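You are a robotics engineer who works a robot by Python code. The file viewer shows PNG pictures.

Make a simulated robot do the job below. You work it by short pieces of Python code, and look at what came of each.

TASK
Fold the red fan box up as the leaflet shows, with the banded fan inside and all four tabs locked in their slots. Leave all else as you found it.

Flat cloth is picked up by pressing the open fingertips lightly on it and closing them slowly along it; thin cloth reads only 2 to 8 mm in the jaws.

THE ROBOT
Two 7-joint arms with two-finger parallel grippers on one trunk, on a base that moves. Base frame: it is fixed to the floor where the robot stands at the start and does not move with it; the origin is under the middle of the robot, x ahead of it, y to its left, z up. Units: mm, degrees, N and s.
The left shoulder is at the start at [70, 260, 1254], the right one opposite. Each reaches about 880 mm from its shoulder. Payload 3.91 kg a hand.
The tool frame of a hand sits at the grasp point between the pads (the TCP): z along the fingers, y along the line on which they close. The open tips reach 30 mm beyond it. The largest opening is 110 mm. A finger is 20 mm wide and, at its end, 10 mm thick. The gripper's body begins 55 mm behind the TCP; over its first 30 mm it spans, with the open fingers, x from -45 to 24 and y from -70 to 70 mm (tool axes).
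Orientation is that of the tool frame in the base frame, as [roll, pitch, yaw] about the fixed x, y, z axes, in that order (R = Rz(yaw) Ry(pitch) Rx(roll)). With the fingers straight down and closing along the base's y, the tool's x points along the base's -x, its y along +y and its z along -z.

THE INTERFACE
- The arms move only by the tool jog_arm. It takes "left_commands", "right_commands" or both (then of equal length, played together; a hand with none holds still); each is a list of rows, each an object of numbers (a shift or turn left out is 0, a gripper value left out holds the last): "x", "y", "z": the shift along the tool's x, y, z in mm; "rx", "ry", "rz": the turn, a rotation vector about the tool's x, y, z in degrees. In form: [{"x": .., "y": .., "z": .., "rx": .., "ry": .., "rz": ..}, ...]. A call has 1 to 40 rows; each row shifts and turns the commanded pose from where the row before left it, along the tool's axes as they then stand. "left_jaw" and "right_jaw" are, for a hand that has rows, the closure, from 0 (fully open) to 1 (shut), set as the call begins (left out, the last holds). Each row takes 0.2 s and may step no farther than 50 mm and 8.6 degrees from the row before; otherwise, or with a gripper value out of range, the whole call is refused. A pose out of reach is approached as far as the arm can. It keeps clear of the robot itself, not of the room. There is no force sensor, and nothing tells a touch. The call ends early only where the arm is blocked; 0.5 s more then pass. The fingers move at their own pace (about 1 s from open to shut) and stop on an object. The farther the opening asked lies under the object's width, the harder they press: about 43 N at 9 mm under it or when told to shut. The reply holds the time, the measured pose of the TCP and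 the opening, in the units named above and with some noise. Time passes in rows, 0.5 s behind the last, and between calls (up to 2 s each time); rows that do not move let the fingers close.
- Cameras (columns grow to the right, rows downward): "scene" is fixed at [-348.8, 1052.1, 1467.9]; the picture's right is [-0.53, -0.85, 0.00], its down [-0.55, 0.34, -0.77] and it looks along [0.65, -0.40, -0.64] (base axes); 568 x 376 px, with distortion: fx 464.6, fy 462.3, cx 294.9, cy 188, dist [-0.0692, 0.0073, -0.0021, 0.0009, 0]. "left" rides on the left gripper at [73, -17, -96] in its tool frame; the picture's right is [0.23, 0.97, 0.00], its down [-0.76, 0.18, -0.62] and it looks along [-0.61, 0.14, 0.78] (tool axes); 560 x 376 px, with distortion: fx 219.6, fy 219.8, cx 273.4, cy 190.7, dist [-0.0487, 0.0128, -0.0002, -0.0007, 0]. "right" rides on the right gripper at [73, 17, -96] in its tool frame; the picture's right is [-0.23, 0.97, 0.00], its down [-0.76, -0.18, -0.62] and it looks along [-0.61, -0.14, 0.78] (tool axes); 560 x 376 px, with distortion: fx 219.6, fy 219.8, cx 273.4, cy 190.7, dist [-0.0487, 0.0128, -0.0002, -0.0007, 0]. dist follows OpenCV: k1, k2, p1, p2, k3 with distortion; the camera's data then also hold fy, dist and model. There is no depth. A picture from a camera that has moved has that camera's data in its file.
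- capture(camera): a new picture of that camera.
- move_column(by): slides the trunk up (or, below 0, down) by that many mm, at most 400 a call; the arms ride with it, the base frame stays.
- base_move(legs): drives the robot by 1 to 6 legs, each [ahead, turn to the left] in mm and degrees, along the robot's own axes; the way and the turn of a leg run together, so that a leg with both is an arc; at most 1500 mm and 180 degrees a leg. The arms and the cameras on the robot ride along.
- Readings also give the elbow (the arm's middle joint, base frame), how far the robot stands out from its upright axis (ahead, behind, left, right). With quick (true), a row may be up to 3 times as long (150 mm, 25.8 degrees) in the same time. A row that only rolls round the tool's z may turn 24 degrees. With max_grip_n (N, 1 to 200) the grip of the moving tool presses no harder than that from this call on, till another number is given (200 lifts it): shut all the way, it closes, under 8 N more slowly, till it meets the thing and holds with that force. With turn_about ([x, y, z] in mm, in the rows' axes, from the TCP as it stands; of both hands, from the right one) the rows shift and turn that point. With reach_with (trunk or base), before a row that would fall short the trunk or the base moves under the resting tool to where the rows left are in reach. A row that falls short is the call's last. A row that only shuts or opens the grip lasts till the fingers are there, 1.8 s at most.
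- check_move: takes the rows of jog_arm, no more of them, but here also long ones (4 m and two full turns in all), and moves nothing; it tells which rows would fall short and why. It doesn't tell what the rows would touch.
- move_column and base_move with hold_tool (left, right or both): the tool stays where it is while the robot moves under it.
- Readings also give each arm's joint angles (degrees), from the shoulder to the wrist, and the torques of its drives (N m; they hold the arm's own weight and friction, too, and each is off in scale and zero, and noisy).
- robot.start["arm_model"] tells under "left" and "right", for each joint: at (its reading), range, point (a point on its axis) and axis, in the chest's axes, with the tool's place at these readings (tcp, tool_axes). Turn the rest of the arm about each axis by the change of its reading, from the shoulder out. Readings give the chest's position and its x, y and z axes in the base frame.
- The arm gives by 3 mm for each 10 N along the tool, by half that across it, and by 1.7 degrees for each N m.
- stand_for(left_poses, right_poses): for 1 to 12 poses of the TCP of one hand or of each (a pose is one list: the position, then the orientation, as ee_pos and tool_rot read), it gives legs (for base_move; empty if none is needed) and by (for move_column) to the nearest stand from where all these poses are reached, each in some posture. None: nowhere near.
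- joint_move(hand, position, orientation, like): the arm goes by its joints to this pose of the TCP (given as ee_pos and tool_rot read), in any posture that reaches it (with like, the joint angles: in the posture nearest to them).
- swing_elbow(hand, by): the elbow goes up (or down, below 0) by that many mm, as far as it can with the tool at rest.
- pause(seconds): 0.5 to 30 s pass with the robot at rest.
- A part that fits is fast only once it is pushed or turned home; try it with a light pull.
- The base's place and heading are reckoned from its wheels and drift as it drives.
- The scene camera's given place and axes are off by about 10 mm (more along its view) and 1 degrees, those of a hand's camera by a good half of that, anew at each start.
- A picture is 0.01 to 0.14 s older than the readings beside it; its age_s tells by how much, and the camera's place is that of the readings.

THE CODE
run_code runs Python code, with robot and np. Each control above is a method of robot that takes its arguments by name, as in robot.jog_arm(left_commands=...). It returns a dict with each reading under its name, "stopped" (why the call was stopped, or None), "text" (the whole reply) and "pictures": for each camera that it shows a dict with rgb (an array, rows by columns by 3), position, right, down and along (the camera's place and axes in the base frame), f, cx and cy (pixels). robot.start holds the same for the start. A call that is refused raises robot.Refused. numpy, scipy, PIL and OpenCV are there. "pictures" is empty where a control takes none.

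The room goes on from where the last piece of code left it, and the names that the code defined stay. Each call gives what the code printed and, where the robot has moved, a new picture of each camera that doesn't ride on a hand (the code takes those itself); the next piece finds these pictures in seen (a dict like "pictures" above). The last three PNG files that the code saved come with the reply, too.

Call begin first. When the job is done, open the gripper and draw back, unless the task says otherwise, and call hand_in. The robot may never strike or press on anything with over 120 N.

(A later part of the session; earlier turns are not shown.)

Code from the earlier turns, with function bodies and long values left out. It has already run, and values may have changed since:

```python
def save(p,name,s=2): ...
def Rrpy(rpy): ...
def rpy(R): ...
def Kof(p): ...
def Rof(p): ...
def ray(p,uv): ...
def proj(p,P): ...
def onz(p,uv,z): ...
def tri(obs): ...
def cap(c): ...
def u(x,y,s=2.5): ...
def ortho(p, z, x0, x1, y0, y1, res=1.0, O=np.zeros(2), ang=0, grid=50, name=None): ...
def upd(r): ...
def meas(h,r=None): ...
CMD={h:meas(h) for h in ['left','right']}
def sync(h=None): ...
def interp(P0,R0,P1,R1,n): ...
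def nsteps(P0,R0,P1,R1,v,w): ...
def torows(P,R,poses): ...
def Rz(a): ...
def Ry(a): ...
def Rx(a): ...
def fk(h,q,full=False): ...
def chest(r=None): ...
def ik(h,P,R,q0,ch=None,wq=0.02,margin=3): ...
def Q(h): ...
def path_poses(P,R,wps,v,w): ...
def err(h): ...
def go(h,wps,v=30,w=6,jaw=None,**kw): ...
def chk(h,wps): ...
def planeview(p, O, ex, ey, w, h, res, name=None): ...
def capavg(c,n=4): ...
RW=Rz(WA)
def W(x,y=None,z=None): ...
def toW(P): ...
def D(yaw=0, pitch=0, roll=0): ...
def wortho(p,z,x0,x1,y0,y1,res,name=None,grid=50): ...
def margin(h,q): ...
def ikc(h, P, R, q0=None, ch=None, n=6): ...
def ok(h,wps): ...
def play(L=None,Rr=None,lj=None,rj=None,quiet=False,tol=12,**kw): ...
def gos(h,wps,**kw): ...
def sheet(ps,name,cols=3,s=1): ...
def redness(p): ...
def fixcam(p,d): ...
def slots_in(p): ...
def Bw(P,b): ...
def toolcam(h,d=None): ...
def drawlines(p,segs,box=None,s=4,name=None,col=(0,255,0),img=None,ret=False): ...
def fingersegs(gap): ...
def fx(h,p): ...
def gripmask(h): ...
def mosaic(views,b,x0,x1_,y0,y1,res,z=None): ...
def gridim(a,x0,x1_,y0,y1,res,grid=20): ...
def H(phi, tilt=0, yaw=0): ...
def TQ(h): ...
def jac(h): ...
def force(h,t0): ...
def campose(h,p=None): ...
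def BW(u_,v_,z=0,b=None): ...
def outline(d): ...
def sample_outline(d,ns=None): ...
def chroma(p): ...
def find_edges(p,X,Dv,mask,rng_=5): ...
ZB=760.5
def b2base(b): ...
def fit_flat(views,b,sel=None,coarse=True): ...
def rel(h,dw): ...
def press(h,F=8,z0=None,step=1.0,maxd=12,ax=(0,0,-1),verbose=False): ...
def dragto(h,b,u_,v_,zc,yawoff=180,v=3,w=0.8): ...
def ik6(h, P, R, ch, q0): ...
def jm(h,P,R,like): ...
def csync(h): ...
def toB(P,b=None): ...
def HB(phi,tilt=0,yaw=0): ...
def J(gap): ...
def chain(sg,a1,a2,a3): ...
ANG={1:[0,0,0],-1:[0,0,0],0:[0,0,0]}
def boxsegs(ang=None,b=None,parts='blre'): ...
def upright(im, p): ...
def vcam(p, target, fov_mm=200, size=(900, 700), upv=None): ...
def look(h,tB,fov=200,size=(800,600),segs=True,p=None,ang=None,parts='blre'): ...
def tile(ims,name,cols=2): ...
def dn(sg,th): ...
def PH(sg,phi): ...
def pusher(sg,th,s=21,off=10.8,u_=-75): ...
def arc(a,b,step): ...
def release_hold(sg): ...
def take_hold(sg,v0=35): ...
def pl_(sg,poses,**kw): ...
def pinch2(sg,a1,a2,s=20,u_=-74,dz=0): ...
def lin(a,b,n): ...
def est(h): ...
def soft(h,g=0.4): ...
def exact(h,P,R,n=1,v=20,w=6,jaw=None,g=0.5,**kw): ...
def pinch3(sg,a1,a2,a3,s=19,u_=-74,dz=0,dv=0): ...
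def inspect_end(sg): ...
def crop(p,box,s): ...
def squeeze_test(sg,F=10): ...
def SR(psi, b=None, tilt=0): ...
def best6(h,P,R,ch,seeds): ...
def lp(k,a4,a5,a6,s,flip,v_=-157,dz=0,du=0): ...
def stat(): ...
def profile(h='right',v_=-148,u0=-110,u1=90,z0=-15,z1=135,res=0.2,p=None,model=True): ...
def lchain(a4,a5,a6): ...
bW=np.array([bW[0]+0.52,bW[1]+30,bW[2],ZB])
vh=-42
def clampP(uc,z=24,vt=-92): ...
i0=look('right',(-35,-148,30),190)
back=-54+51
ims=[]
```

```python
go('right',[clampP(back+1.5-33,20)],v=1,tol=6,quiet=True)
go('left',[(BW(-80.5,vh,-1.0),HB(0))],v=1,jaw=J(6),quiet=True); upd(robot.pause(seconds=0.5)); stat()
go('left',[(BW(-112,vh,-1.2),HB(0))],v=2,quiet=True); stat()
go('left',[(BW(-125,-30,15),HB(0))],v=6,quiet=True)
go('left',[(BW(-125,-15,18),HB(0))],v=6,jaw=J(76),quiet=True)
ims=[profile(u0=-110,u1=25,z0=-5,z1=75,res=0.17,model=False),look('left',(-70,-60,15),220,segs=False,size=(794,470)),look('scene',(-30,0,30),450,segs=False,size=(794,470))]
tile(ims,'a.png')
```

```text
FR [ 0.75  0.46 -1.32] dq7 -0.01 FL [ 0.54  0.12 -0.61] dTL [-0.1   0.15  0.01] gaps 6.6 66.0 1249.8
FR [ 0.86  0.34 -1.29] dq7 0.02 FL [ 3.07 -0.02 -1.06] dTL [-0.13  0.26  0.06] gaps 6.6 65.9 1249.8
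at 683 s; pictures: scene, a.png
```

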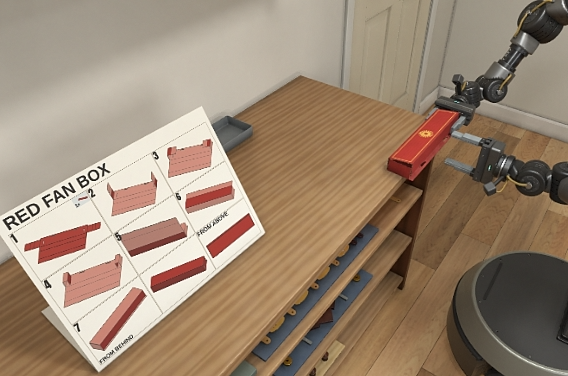

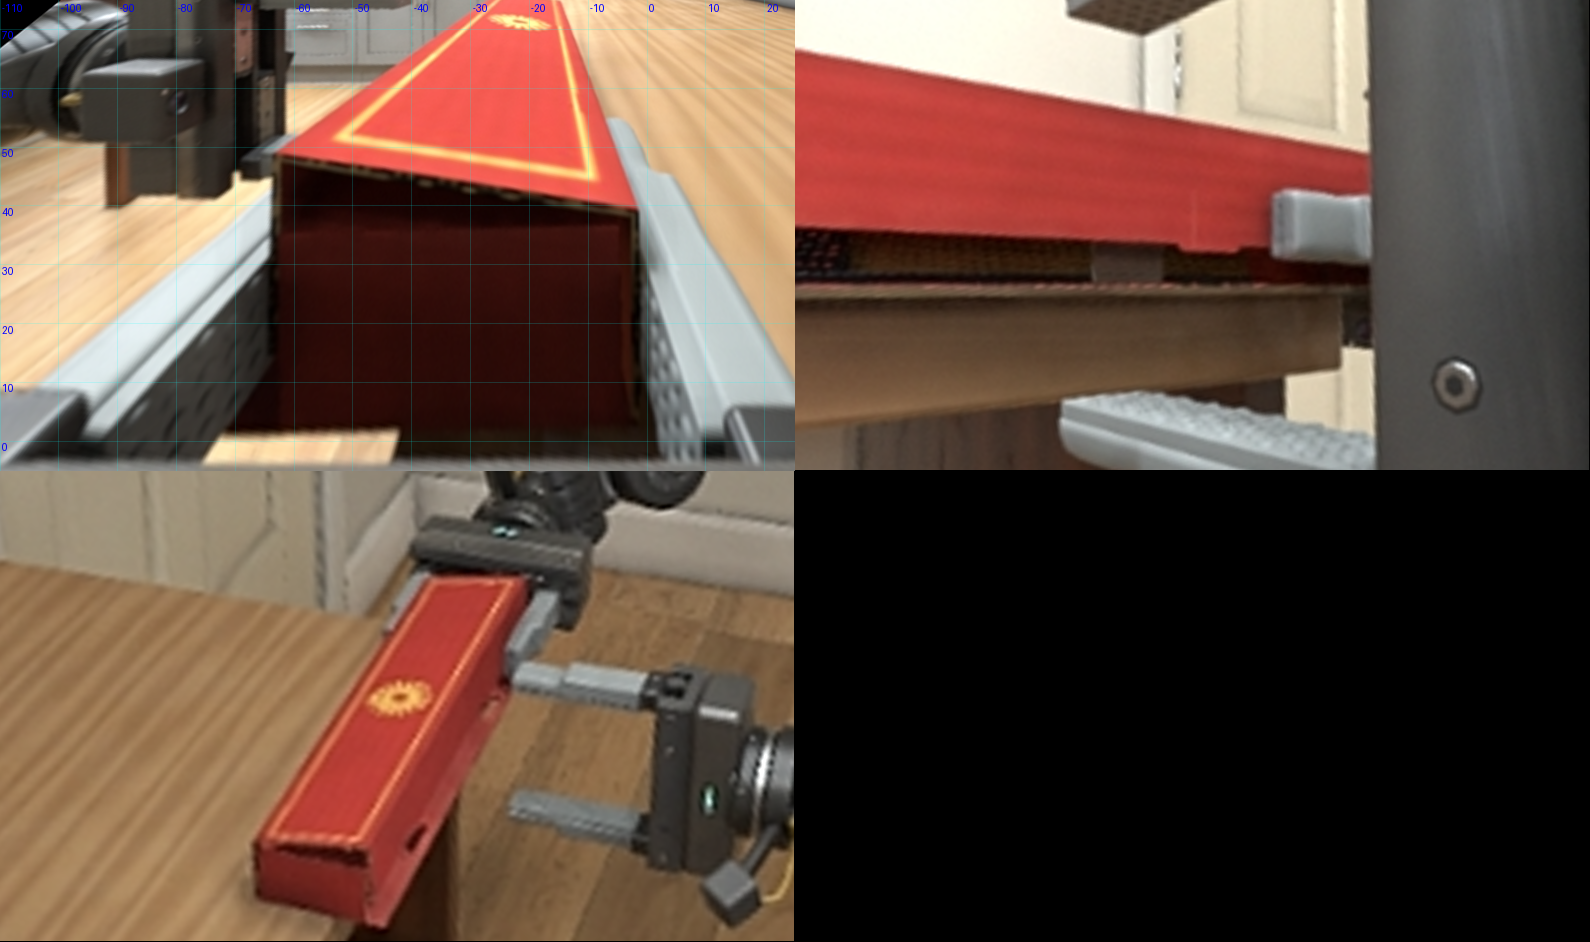

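```python
vs=0
exact('left',BW(-115,vs,27),HB(0),v=6,jaw=J(62))
exact('left',BW(-81,vs,27),HB(0),v=5)
t0l=TQ('left'); t0r=TQ('right')
ims=[]
for gap in (55,50,46,42):
    go('left',[(BW(-81,vs,-1+gap/2),HB(0))],v=1,quiet=True,tol=6)
    go('left',[CMD['left']],jaw=J(gap),quiet=True); stat()
ims=[profile(u0=-100,u1=20,z0=-5,z1=65,res=0.15,model=False),look('left',(-66,-60,10),160,segs=False,size=(800,466)),look('left',(-66,60,10),100,segs=False,size=(800,466)),look('scene',(-30,0,30),450,segs=False,size=(800,466))]
tile(ims,'a.png')
```

```text
left at [-115.14    0.16   27.72] err [-0.13  0.17  0.72] [ 0.07  0.09 -0.09] gap 62.0 q [-16.  12. -50.  97.  50.  11. -83.]
left at [-80.15  -0.25  27.44] err [ 0.85 -0.26  0.44] [-0.36 -0.12  0.44] gap 62.0 q [-12.  11. -49.  94.  49.   9. -82.]
FR [-0.29  0.06 -0.38] dq7 -0.09 FL [-0.78  0.67 -0.07] dTL [-0.06 -0.13 -0.08] gaps 55.0 65.9 1250.4
FR [ 0.03 -0.34 -0.36] dq7 -0.1 FL [-1.01  0.79  0.58] dTL [-0.1  -0.21 -0.06] gaps 49.9 65.9 1250.4
FR [ 0.53  0.47 -0.23] dq7 -0.07 FL [-0.67  0.55  0.2 ] dTL [-0.11 -0.17 -0.06] gaps 46.3 65.7 1250.4
FR [ 0.34 -0.09 -0.71] dq7 -0.08 FL [-0.78  0.48  0.6 ] dTL [-0.09 -0.13 -0.01] gaps 42.5 65.8 1250.4
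at 694 s; pictures: scene, a.png
```

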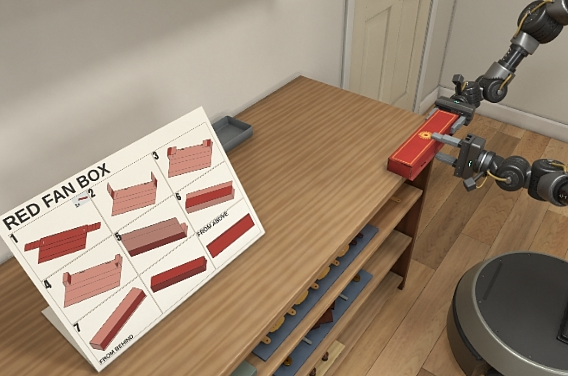

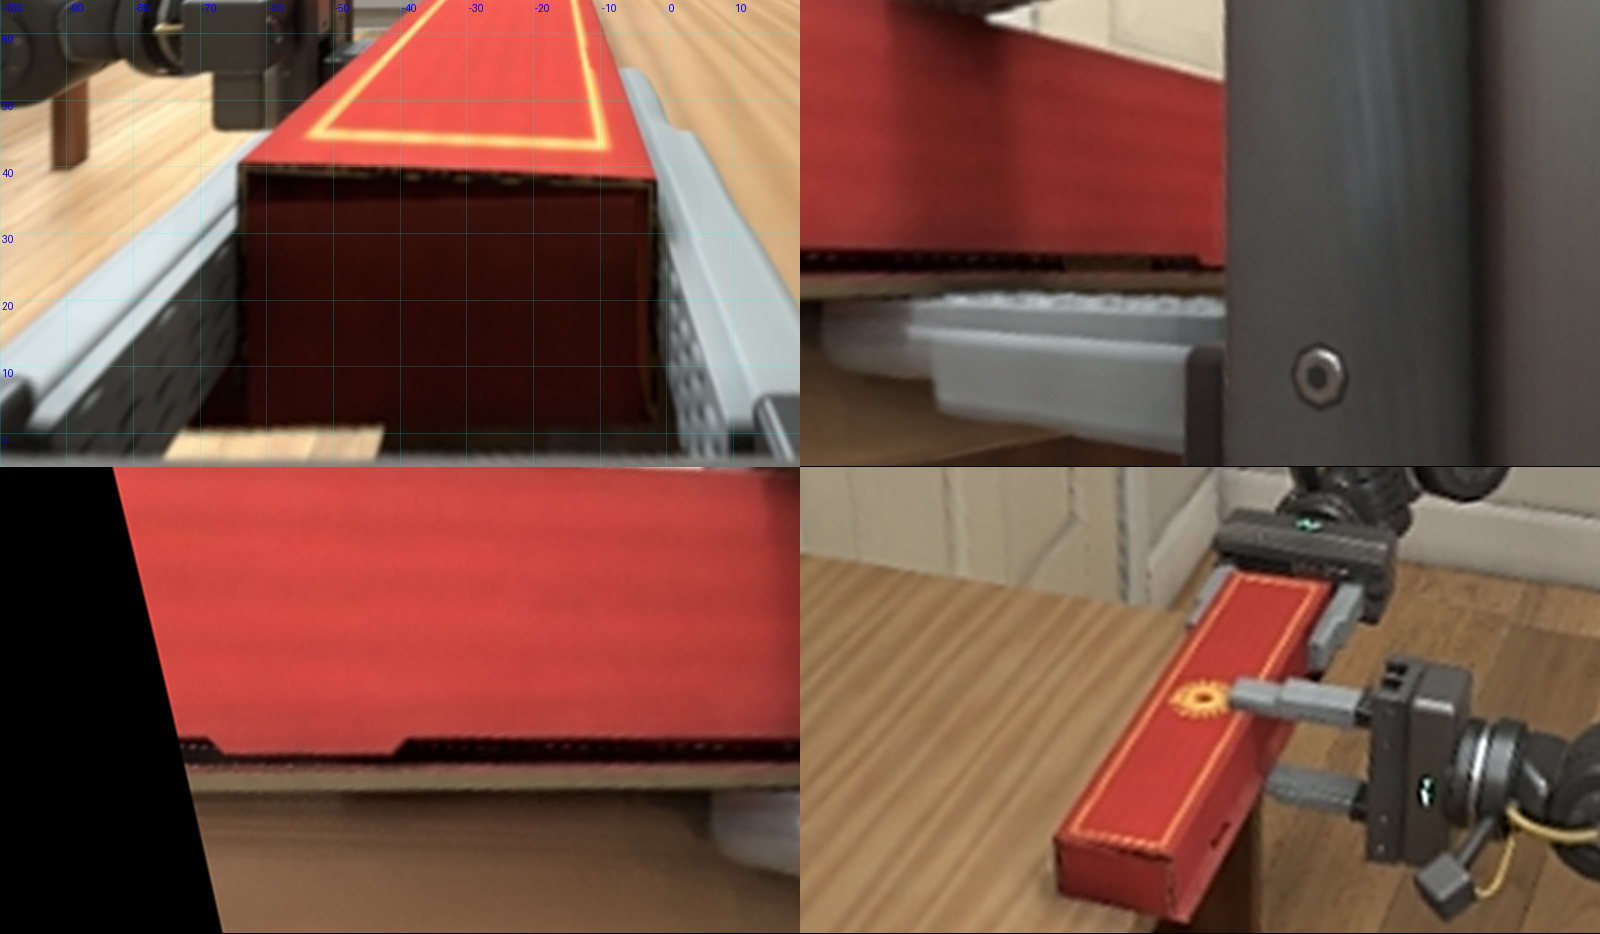

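```python
go('left',[(BW(-81,vs,18.6),HB(0))],v=1,quiet=True,tol=6)
go('left',[CMD['left']],jaw=1,max_grip_n=7,quiet=True); upd(robot.pause(seconds=1.0)); stat()
go('left',[CMD['left']],jaw=1,max_grip_n=10,quiet=True); upd(robot.pause(seconds=1.0)); stat()
pL1=capavg('left')
ims=[profile(u0=-100,u1=20,z0=-5,z1=65,res=0.15,model=False),look('left',(-66,-60,10),160,segs=False,size=(800,466),p=pL1),look('left',(-66,60,10),100,segs=False,size=(800,466),p=pL1),look('scene',(-30,0,30),450,segs=False,size=(800,466))]
tile(ims,'a.png')
```

```text
FR [-0.36  0.36 -0.74] dq7 -0.06 FL [ 0.51  0.35 -0.07] dTL [-0.02 -0.13 -0.15] gaps 37.7 65.9 1250.4
FR [-0.04  0.01 -0.71] dq7 -0.09 FL [-0.51  0.31  0.33] dTL [-0.03 -0.16 -0.14] gaps 37.7 65.9 1250.4
at 699 s; pictures: scene, a.png
```

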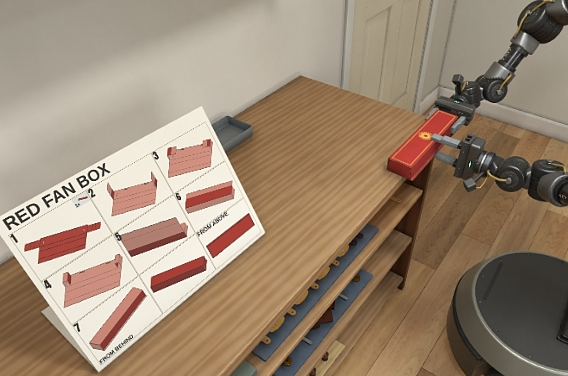

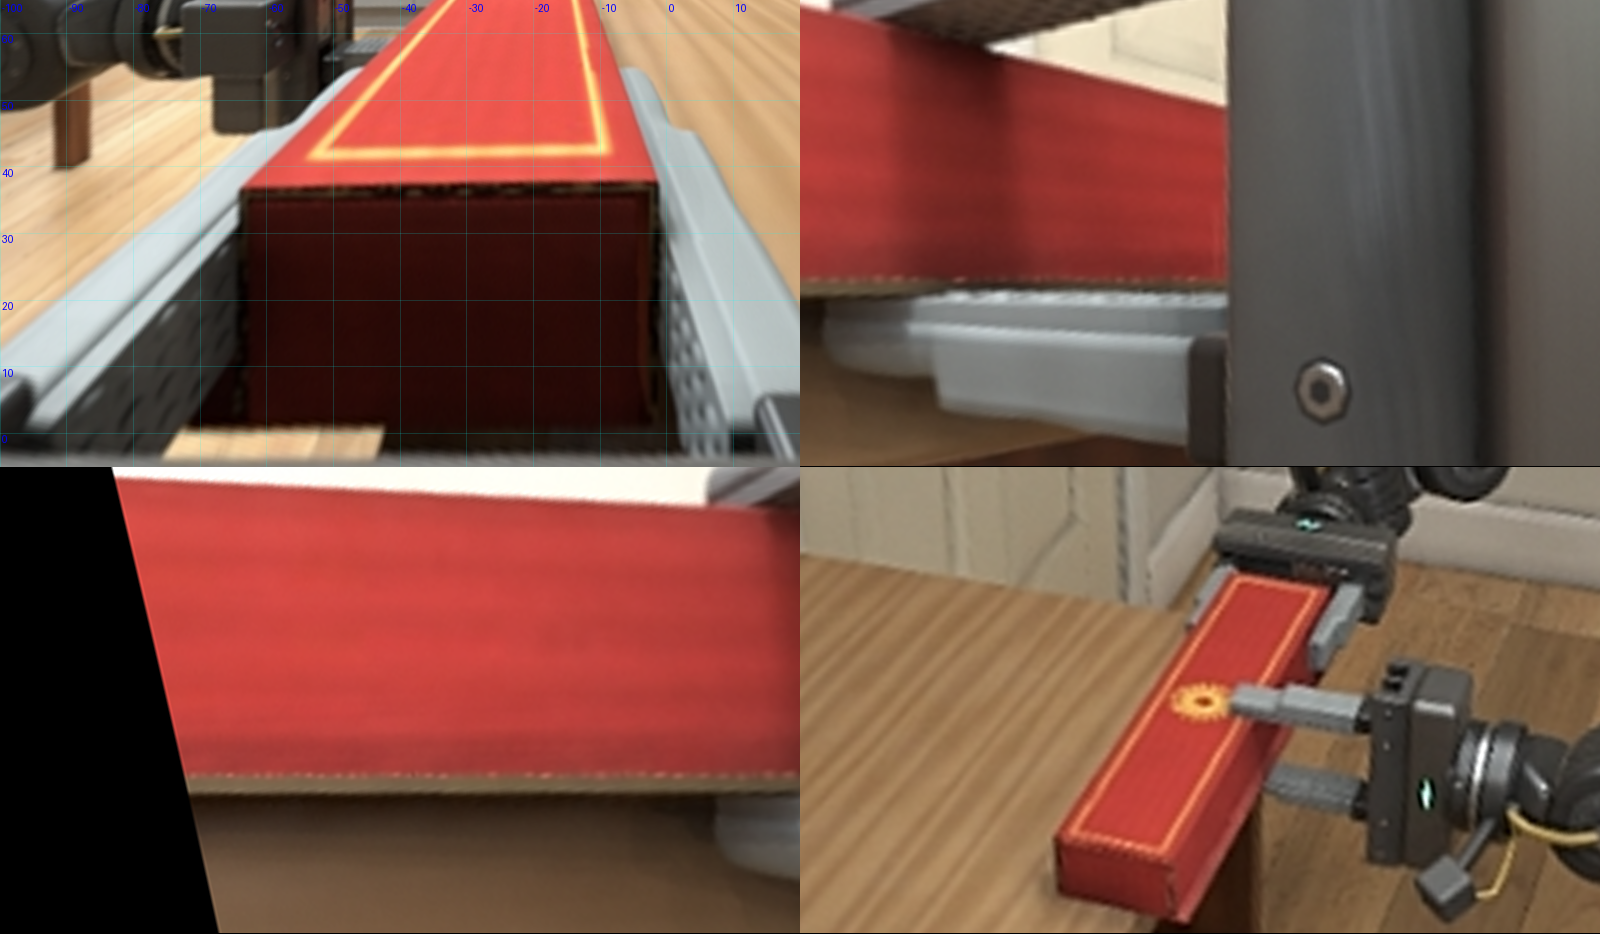

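```python
go('right',[CMD['right']],jaw=J(84),quiet=True); upd(robot.pause(seconds=1.0)); stat()
i0=profile(u0=-100,u1=20,z0=-5,z1=65,res=0.15,model=False)
go('left',[CMD['left']],jaw=J(52),quiet=True); upd(robot.pause(seconds=3.0)); stat()
pL2=capavg('left')
ims=[i0,profile(u0=-100,u1=20,z0=-5,z1=65,res=0.15,model=False),look('left',(-66,60,10),100,segs=False,size=(800,466),p=pL2),look('scene',(-30,0,30),450,segs=False,size=(800,466))]
tile(ims,'a.png')
```

```text
FR [ 0.11  1.09 -0.2 ] dq7 -0.06 FL [-0.72  0.35 -0.26] dTL [ 0.   -0.05 -0.13] gaps 37.7 83.9 1250.4
FR [0.23 0.15 0.18] dq7 -0.02 FL [-0.08  0.36 -0.22] dTL [-0.03 -0.1  -0.03] gaps 51.9 83.9 1250.4
at 704 s; pictures: scene, a.png
```

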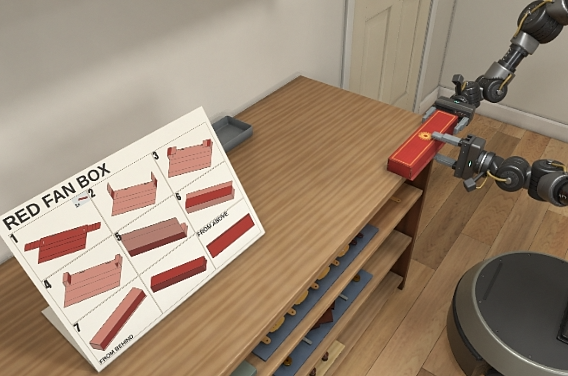

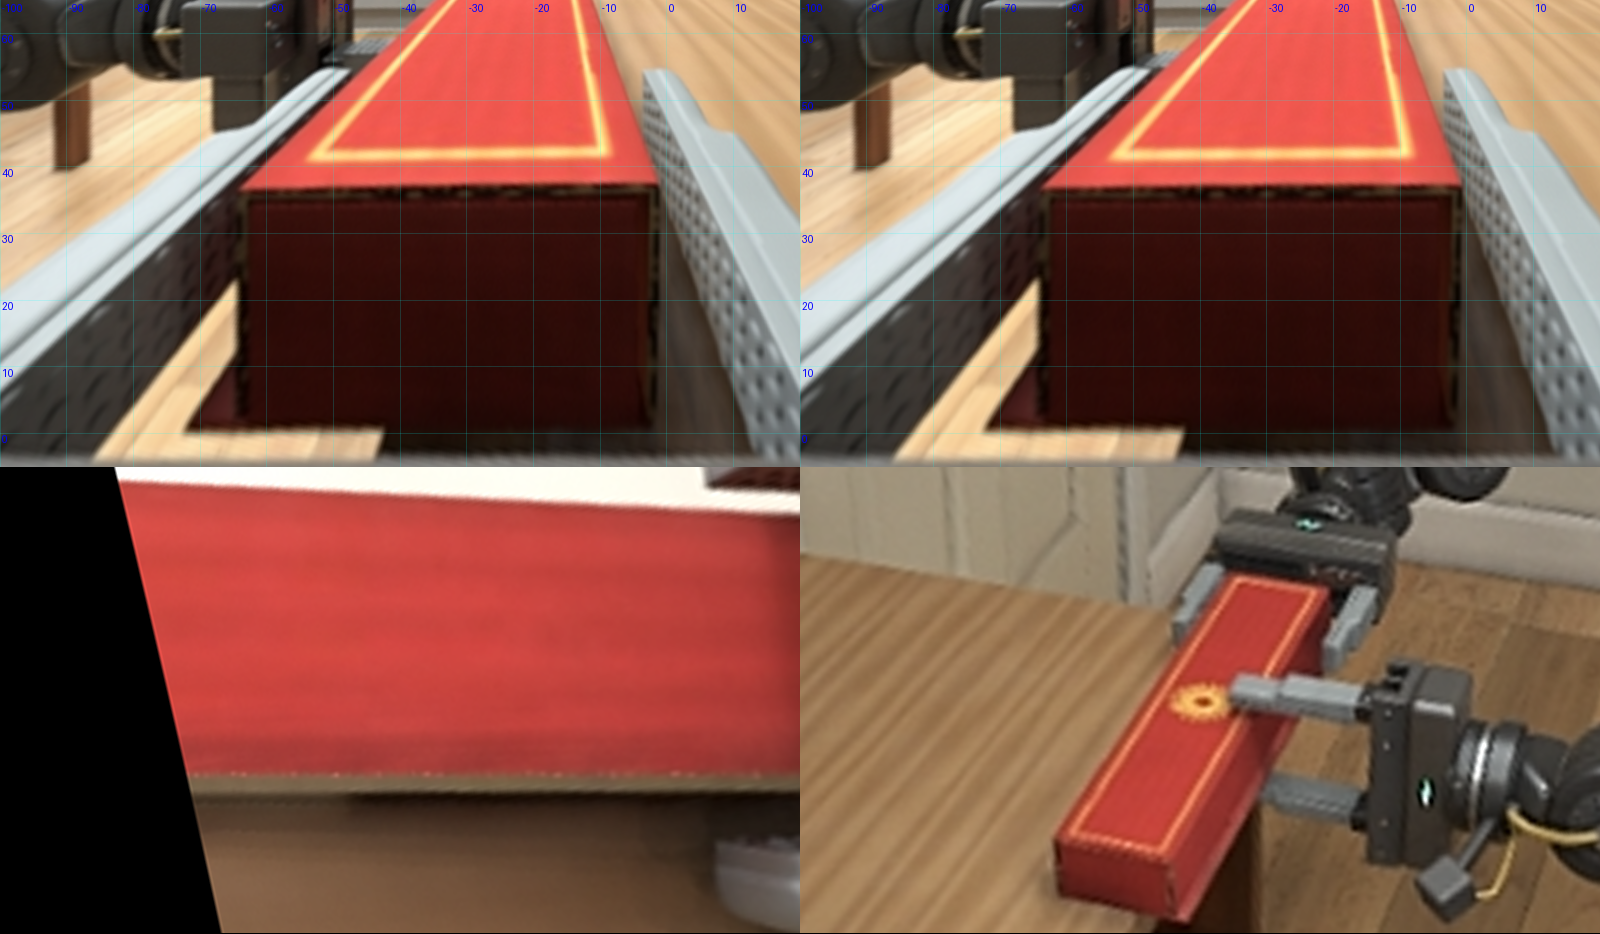

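```python
go('left',[(BW(-125,0,18.6),HB(0))],v=6,quiet=True)
ims=[]
if gos('left',[(BW(-135,80,0),HB(-30)),(BW(-125,85,-25),HB(-90)),(BW(-92,85,-22),HB(-90))],v=12,w=8,jaw=J(70)):
    p=capavg('left'); ims.append(look('left',(-64,70,0),70,segs=False,p=p,size=(800,500)))
if gos('left',[(BW(-125,85,-25),HB(-90)),(BW(-125,-40,-28),HB(-90)),(BW(-95,-45,-26),HB(-90))],v=12):
    p=capavg('left'); ims.append(look('left',(-64,-70,0),70,segs=False,p=p,size=(800,500)))
gos('left',[(BW(-135,-30,-26),HB(-90))],v=10)
tile(ims,'a.png')
```

```text
left [343.66 -66.91 737.9 ] err [-0.54  1.   -0.6 ] [-0.27 -0.12  0.5 ] gap 70.0 q [-19.  11. -28.  88.  31.  21.  13.]
left [ 339.77 -197.46  734.5 ] err [0.84 0.38 0.  ] [-0.18 -0.09  0.3 ] gap 70.0 q [-16.  -2. -36.  80.  36.  25.   4.]
left [ 298.8 -182.2  733.5] err [-0.39 -0.06 -1.  ] [-0.3  -0.04  0.4 ] gap 70.0 q [-22.   0. -36.  84.  36.  27.   4.]
at 715 s; pictures: scene, a.png
```

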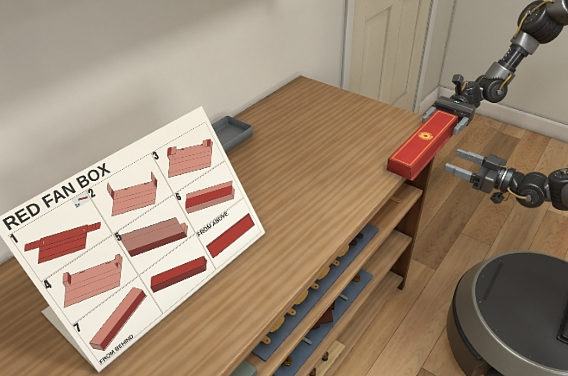

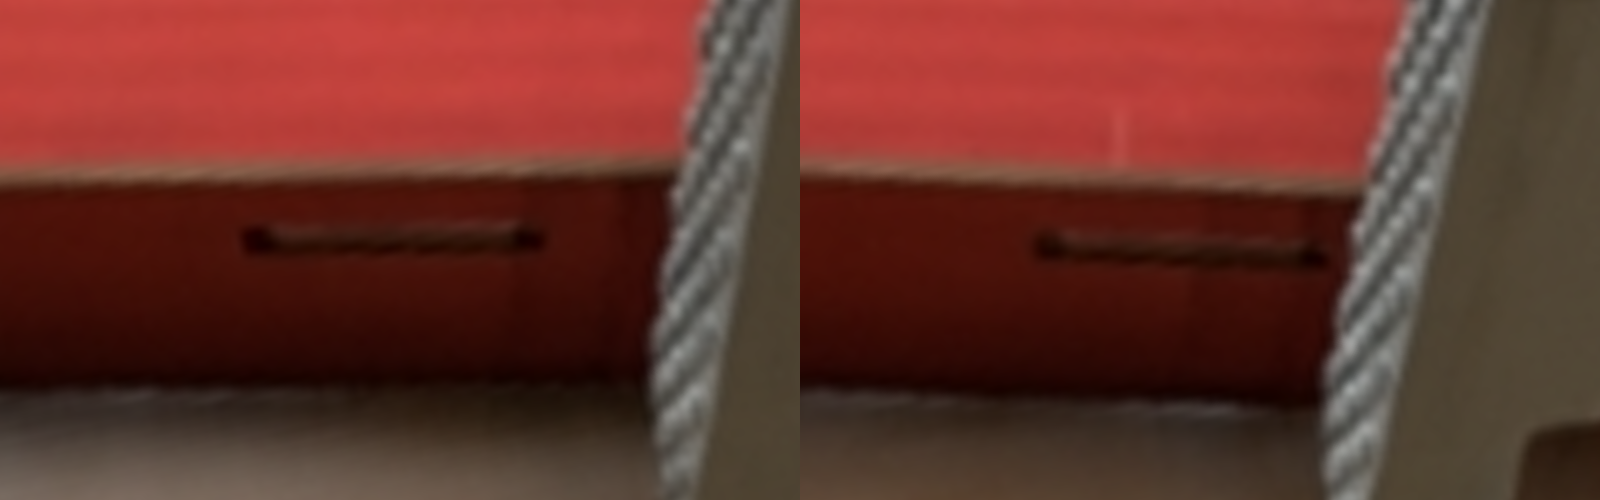

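```python
go('right',[clampP(-34.5,20,vt=-200)],v=6)
go('right',[(BW(-10,-260,70),SR(90))],v=15)
def pushL(utip,z=16,v_=0,tilt=25,phi=90):
    R=HB(phi,tilt); tip=BW(utip,v_,z); return tip-R[:,2]*30,R
for phi in (90,86):
    print(phi,ok('left',[(BW(-140,0,10),HB(0)),pushL(-110,30,phi=phi),pushL(-80,phi=phi),pushL(80,phi=phi)]))
q=Q('left')
for ut in (-80,0,80):
    print(ik6('left',*pushL(ut),chest(),[0,10,-45,90,45,0,-150]))
```

```text
right [ 396.88 -383.39  781.8 ] err [0.69 0.47 1.3 ] [0.14 0.14 0.  ] gap 83.9 q [  48.   28. -122.   61.   49.   49. -107.]
right [ 420.44 -415.56  832.8 ] err [ 0.28 -1.27  2.3 ] [0.05 0.09 0.  ] gap 83.9 q [  56.   34. -125.   69.   48.   48. -105.]
left left hand would fall short: row 2, 3 (row 2: joint 5, 7 at its end (1 is at the shoulder); short by 4.0 mm and 8.0 degrees; another posture of the arm reaches the last pose; with reach_with the robot looks for a place from which the rows are in reach)
90 False
left left hand would fall short: row 2 (row 2: joint 5, 7 at its end (1 is at the shoulder); short by 3.0 mm and 5.0 degrees; another posture of the arm reaches the last pose; with reach_with the robot looks for a place from which the rows are in reach)
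86 False
(array([ -15.79,   11.36,  -47.05,  113.2 ,   48.78,  -24.9 , -186.4 ]), np.float64(0.013777014972984579))
(array([  -3.31,   11.73,  -47.81,  105.02,   46.72,  -31.69, -179.17]), np.float64(0.011867518177533082))
(array([  11.05,   14.03,  -53.79,   93.78,   43.8 ,  -37.11, -165.66]), np.float64(0.009423806901533199))
at 721 s; pictures: scene
```

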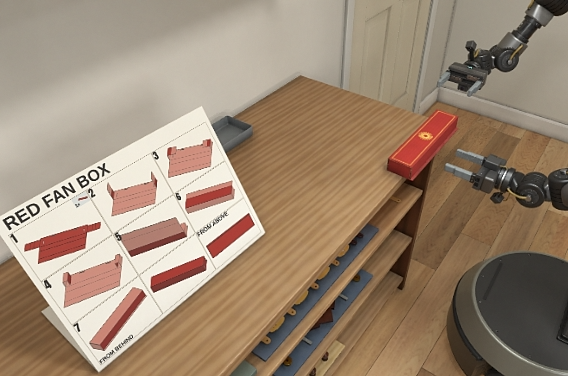

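```python
gos('left',[(BW(-145,40,0),HB(-45)),(W(285,-20,900),H(0))],v=20,w=8,jaw=0,max_grip_n=200)
qv,e1=ik6('left',W(300,-20,970),D(-90),chest(),[107,41,-116,130,-71,-2,92]); print(qv,e1)
jm('left',W(300,-20,970),D(-90),qv)
soft('left',0.5)
Rp=D(180+bW[2])
wl=[(W(320,-100,940),D(-150)),(BW(-95,0,120),Rp)]
print(ok('left',wl+[(BW(-95,0,36),Rp),(BW(30,0,36),Rp)]))
```

```text
left [282.9  -18.96 898.9 ] err [-2.1   1.04 -1.1 ] [-0.2  0.1  0.1] gap 109.6 q [-28.  33. -41. 128.  50.   0. -85.]
[ 109.5    38.96 -123.44  138.85  -64.93   -5.06   93.58] 0.07936972321417368
 None
left [301.  -19.8 970. ] (array([0.85, 0.56, 0.  ]), array([ 0.04, -0.09, -0.  ])) [ 109.6   39.1 -123.6  138.9  -64.8   -5.2   93.6]
True
at 729 s; pictures: scene
```

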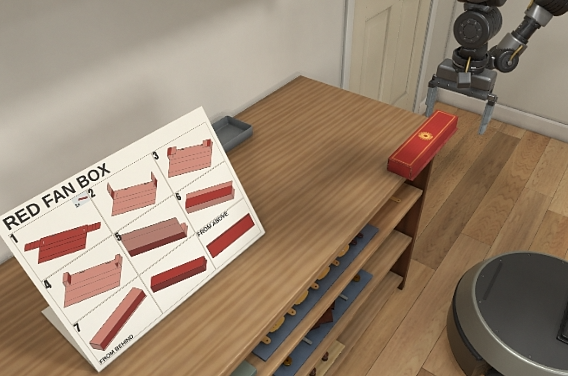

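```python
go('left',wl,v=20,w=8)
exact('left',BW(-98,0,80),Rp,v=10)
ANG[0]=[90,90,90]
p=cap('left')
tile([look('left',(-50,0,20),380,p=p,size=(1300,700),parts='be')],'a.png')
```

```text
left [ 340.37 -152.19  880.9 ] err [0.66 0.65 0.4 ] [ 0.2  0.2 -0.3] gap 109.6 q [  94.   15. -121.  119.  -61.  -10.    8.]
left at [-98.81   0.88  80.56] err [-0.8   0.89  0.56] [ 0.07  0.1  -0.2 ] gap 109.6 q [  89.   14. -124.  114.  -58.  -14.    4.]
at 734 s; pictures: scene, a.png
```

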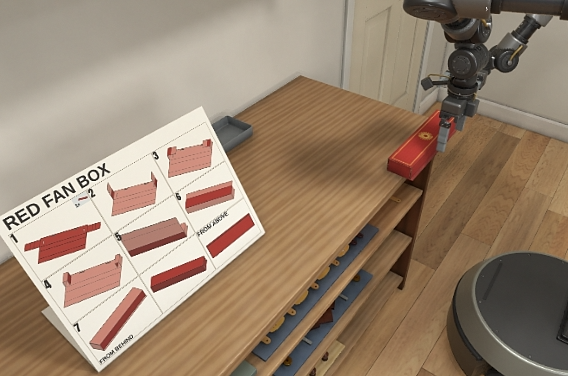

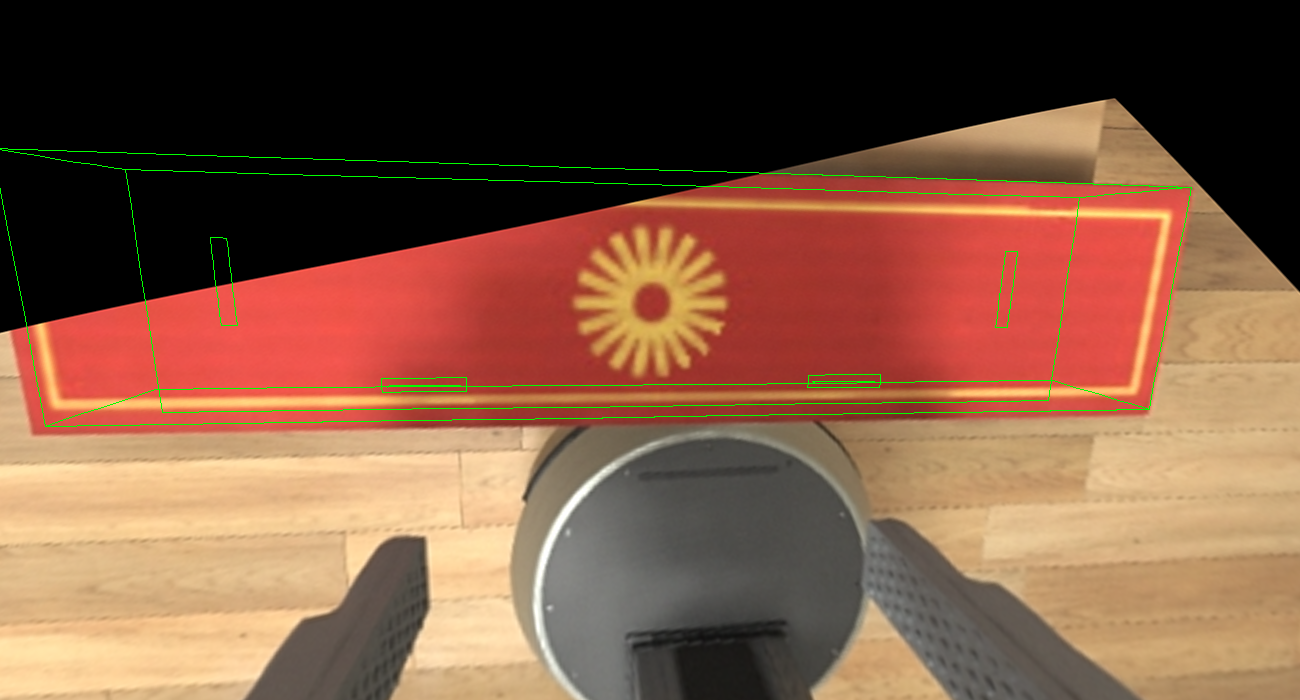

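```python
go('left',[(BW(-98,0,37),Rp)],v=6,tol=5)
go('left',[(BW(-78,0,37),Rp)],v=2,tol=5,quiet=True)
go('left',[(BW(35,38,37),Rp)],v=3,tol=5)
go('left',[(BW(22,38,37),Rp)],v=3,quiet=True)
go('left',[(BW(22,38,110),Rp)],v=10,quiet=True)
gos('left',[(BW(50,38,170),Rp)],v=15)
p=capavg('left')
wortho(fx('left',p),797.3,380,620,-330,90,0.33,'a.png',grid=20)
```

```text
left [ 338.2  -153.03  798.  ] err [ 1.48 -0.25  0.5 ] [ 0.1  0.1 -0.1] gap 109.6 q [  84.   14. -126.  109.  -56.  -17.    0.]
left [ 470.14 -119.31  798.4 ] err [-0.22 -2.19  0.9 ] [ 0.   0.1 -0.1] gap 109.6 q [  85.   15. -124.   82.  -55.    0.  -23.]
left [ 485.22 -118.82  930.2 ] err [-0.13 -1.44 -0.3 ] [ 0.   0.1 -0.1] gap 109.6 q [  99.   18. -119.   91.  -64.    8.  -19.]
at 752 s; pictures: scene, a.png
```

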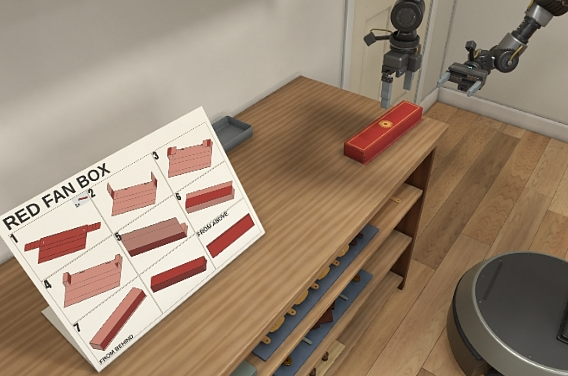

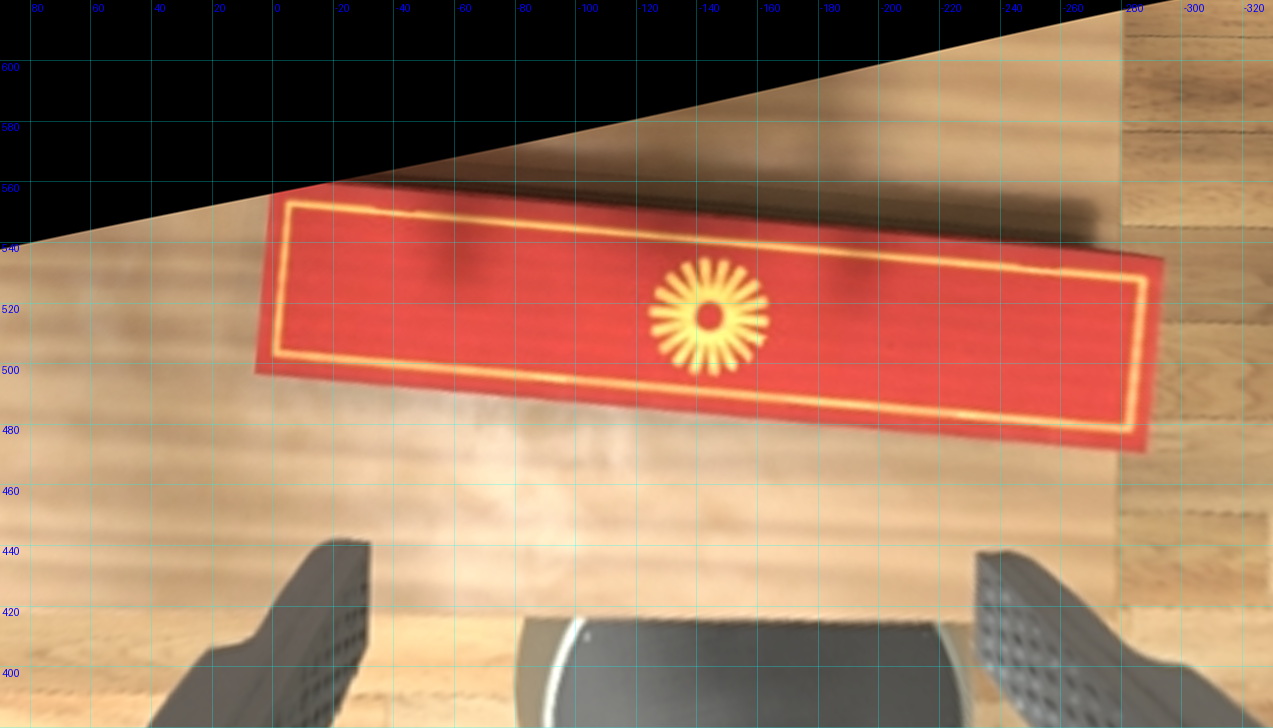

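```python
bW=np.array([548.7,-147,-5.0,ZB])
gos('left',[(W(400,60,960),D(-120))],v=25,w=8)
def pushR(vt,z=16,tilt=25):
    R=SR(90,tilt=tilt); tip=BW(-33.3,vt,z); return tip-R[:,2]*30,R
print(pushR(-170)[1][:,2]@RW)
wr=[pushR(-210,50),pushR(-170)]
if ok('right',wr+[pushR(-60)]):
    go('right',wr,v=12,jaw=J(54),max_grip_n=200)
    exact('right',*pushR(-170))
    tile([look('right',(-33,-148,18),200,parts='ber')],'a.png')
```

```text
left [397.29  62.09 958.4 ] err [-2.71  2.09 -1.6 ] [-0.  -0.   0.1] gap 109.6 q [ 103.   49. -116.  114.  -72.    1.   32.]
[ 0.08  0.9  -0.42]
right [ 498.18 -340.62  790.2 ] err [-0.16 -0.09  1.02] [-0.21 -0.07  0.12] gap 53.8 q [  65.   23. -123.   66.   15.   30. -113.]
right at [ -32.98 -197.47   29.74] err [ 0.29 -0.31  1.06] [-0.24 -0.08  0.2 ] gap 53.8 q [  65.   23. -123.   66.   15.   30. -113.]
at 757 s; pictures: scene, a.png
```

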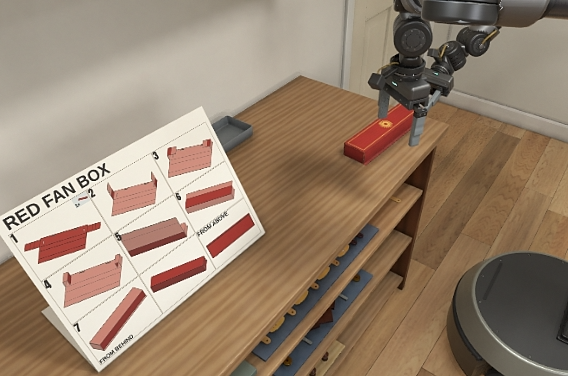

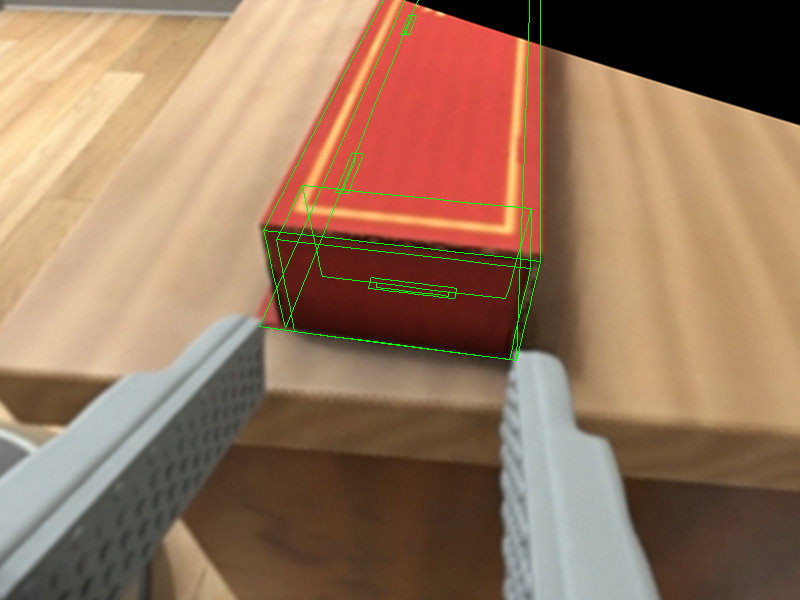

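```python
go('right',[pushR(-154)],v=2,tol=5,quiet=True)
go('right',[pushR(-62)],v=3,tol=5)
go('right',[pushR(-85)],v=4,quiet=True)
bW=np.array([*toW(BW(0,90,0))[:2],-5.0,ZB])
pr_=capavg('right')
i0=look('right',(-33,-148,18),120,p=pr_,segs=False)
gos('right',[(W(470,-400,880),SR(90,tilt=25))],v=20,jaw=0)
wl=[(W(430,-40,900),D(-170)),(BW(-30,0,130),D(175))]
gos('left',wl,v=20,w=8)
p=capavg('left')
i1=wortho(fx('left',p),797.3,440,620,-260,140,0.5,grid=20)
tile([i0,i1],'a.png')
```

```text
right [ 507.28 -232.67  790.7 ] err [-0.48  0.28  1.52] [-0.1  -0.03  0.21] gap 53.8 q [  63.   10. -120.   57.   11.   26. -110.]
right [ 470.4 -399.5  882. ] err [0.4 0.5 2. ] [ 0.11  0.12 -0.13] gap 110.0 q [  76.   38. -124.   90.    8.   24. -116.]
left [523.36 -55.93 890.1 ] err [-3.3 -1.2 -0.4] [ 0.12  0.19 -0.1 ] gap 109.6 q [  95.   20. -124.   78.  -60.   10.  -36.]
at 773 s; pictures: scene, a.png
```

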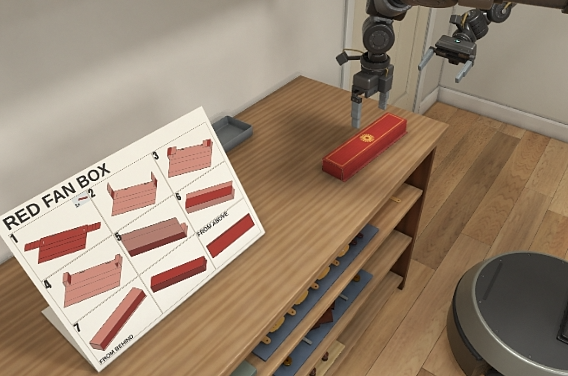

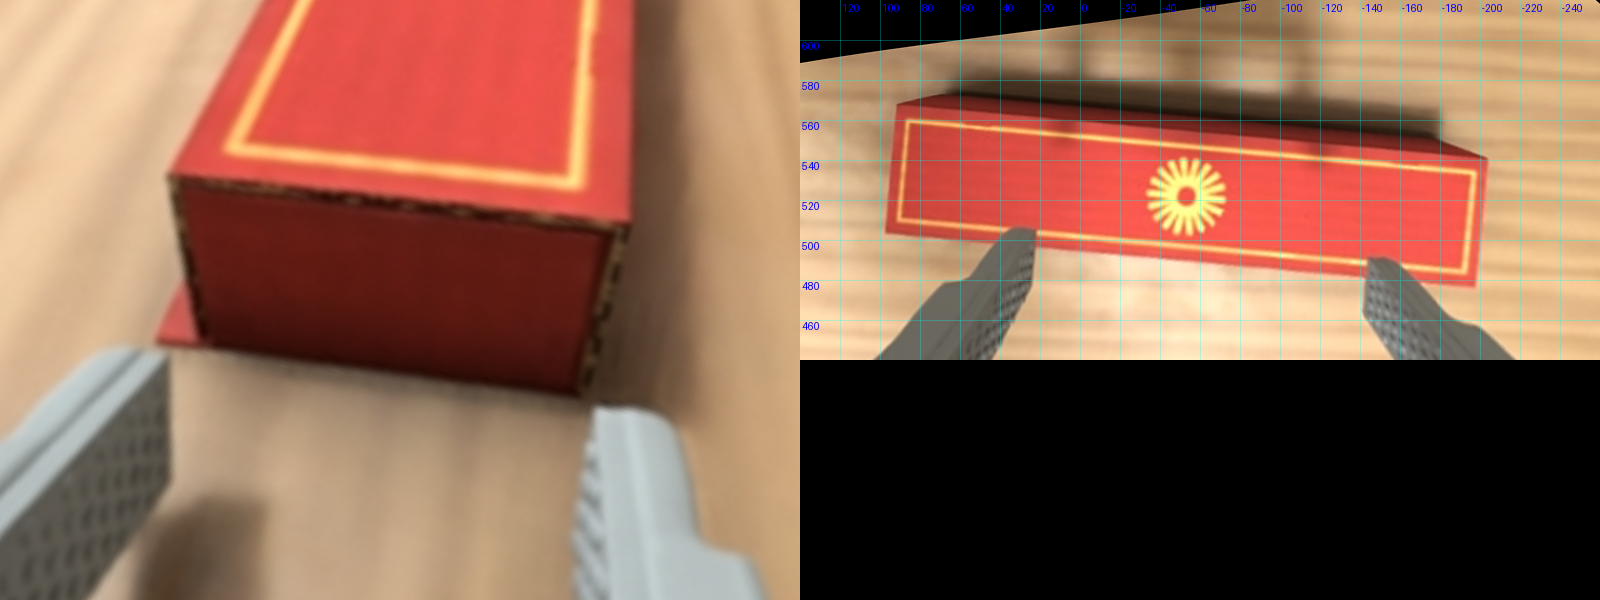

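```python
bW=np.array([555.7,-55.7,-5.0,ZB])
wl=[(W(430,0,900),D(-110)),(BW(-110,60,100),D(-45)),(BW(-112,50,48),D(-30,25))]
if gos('left',wl,v=15,w=8):
    pa=capavg('left',6)
    upd(robot.pause(seconds=30))
    pb=capavg('left',6)
    tile([look('left',(-66,70,10),130,p=pa,segs=False,size=(800,450)),look('left',(-66,70,10),130,p=pb,segs=False,size=(800,450)),look('left',(-66,-60,10),170,p=pa,segs=False,size=(800,450)),look('left',(-66,-60,10),170,p=pb,segs=False,size=(800,450))],'a.png')
    save(pb,'b.png')
```

```text
left [447.84   3.81 807.5 ] err [-0.65 -0.06 -1.  ] [-0.21  0.35 -0.07] gap 109.6 q [  68.   51. -102.  104.  -38.  -26.   99.]
at 808 s; pictures: scene, a.png, b.png
```

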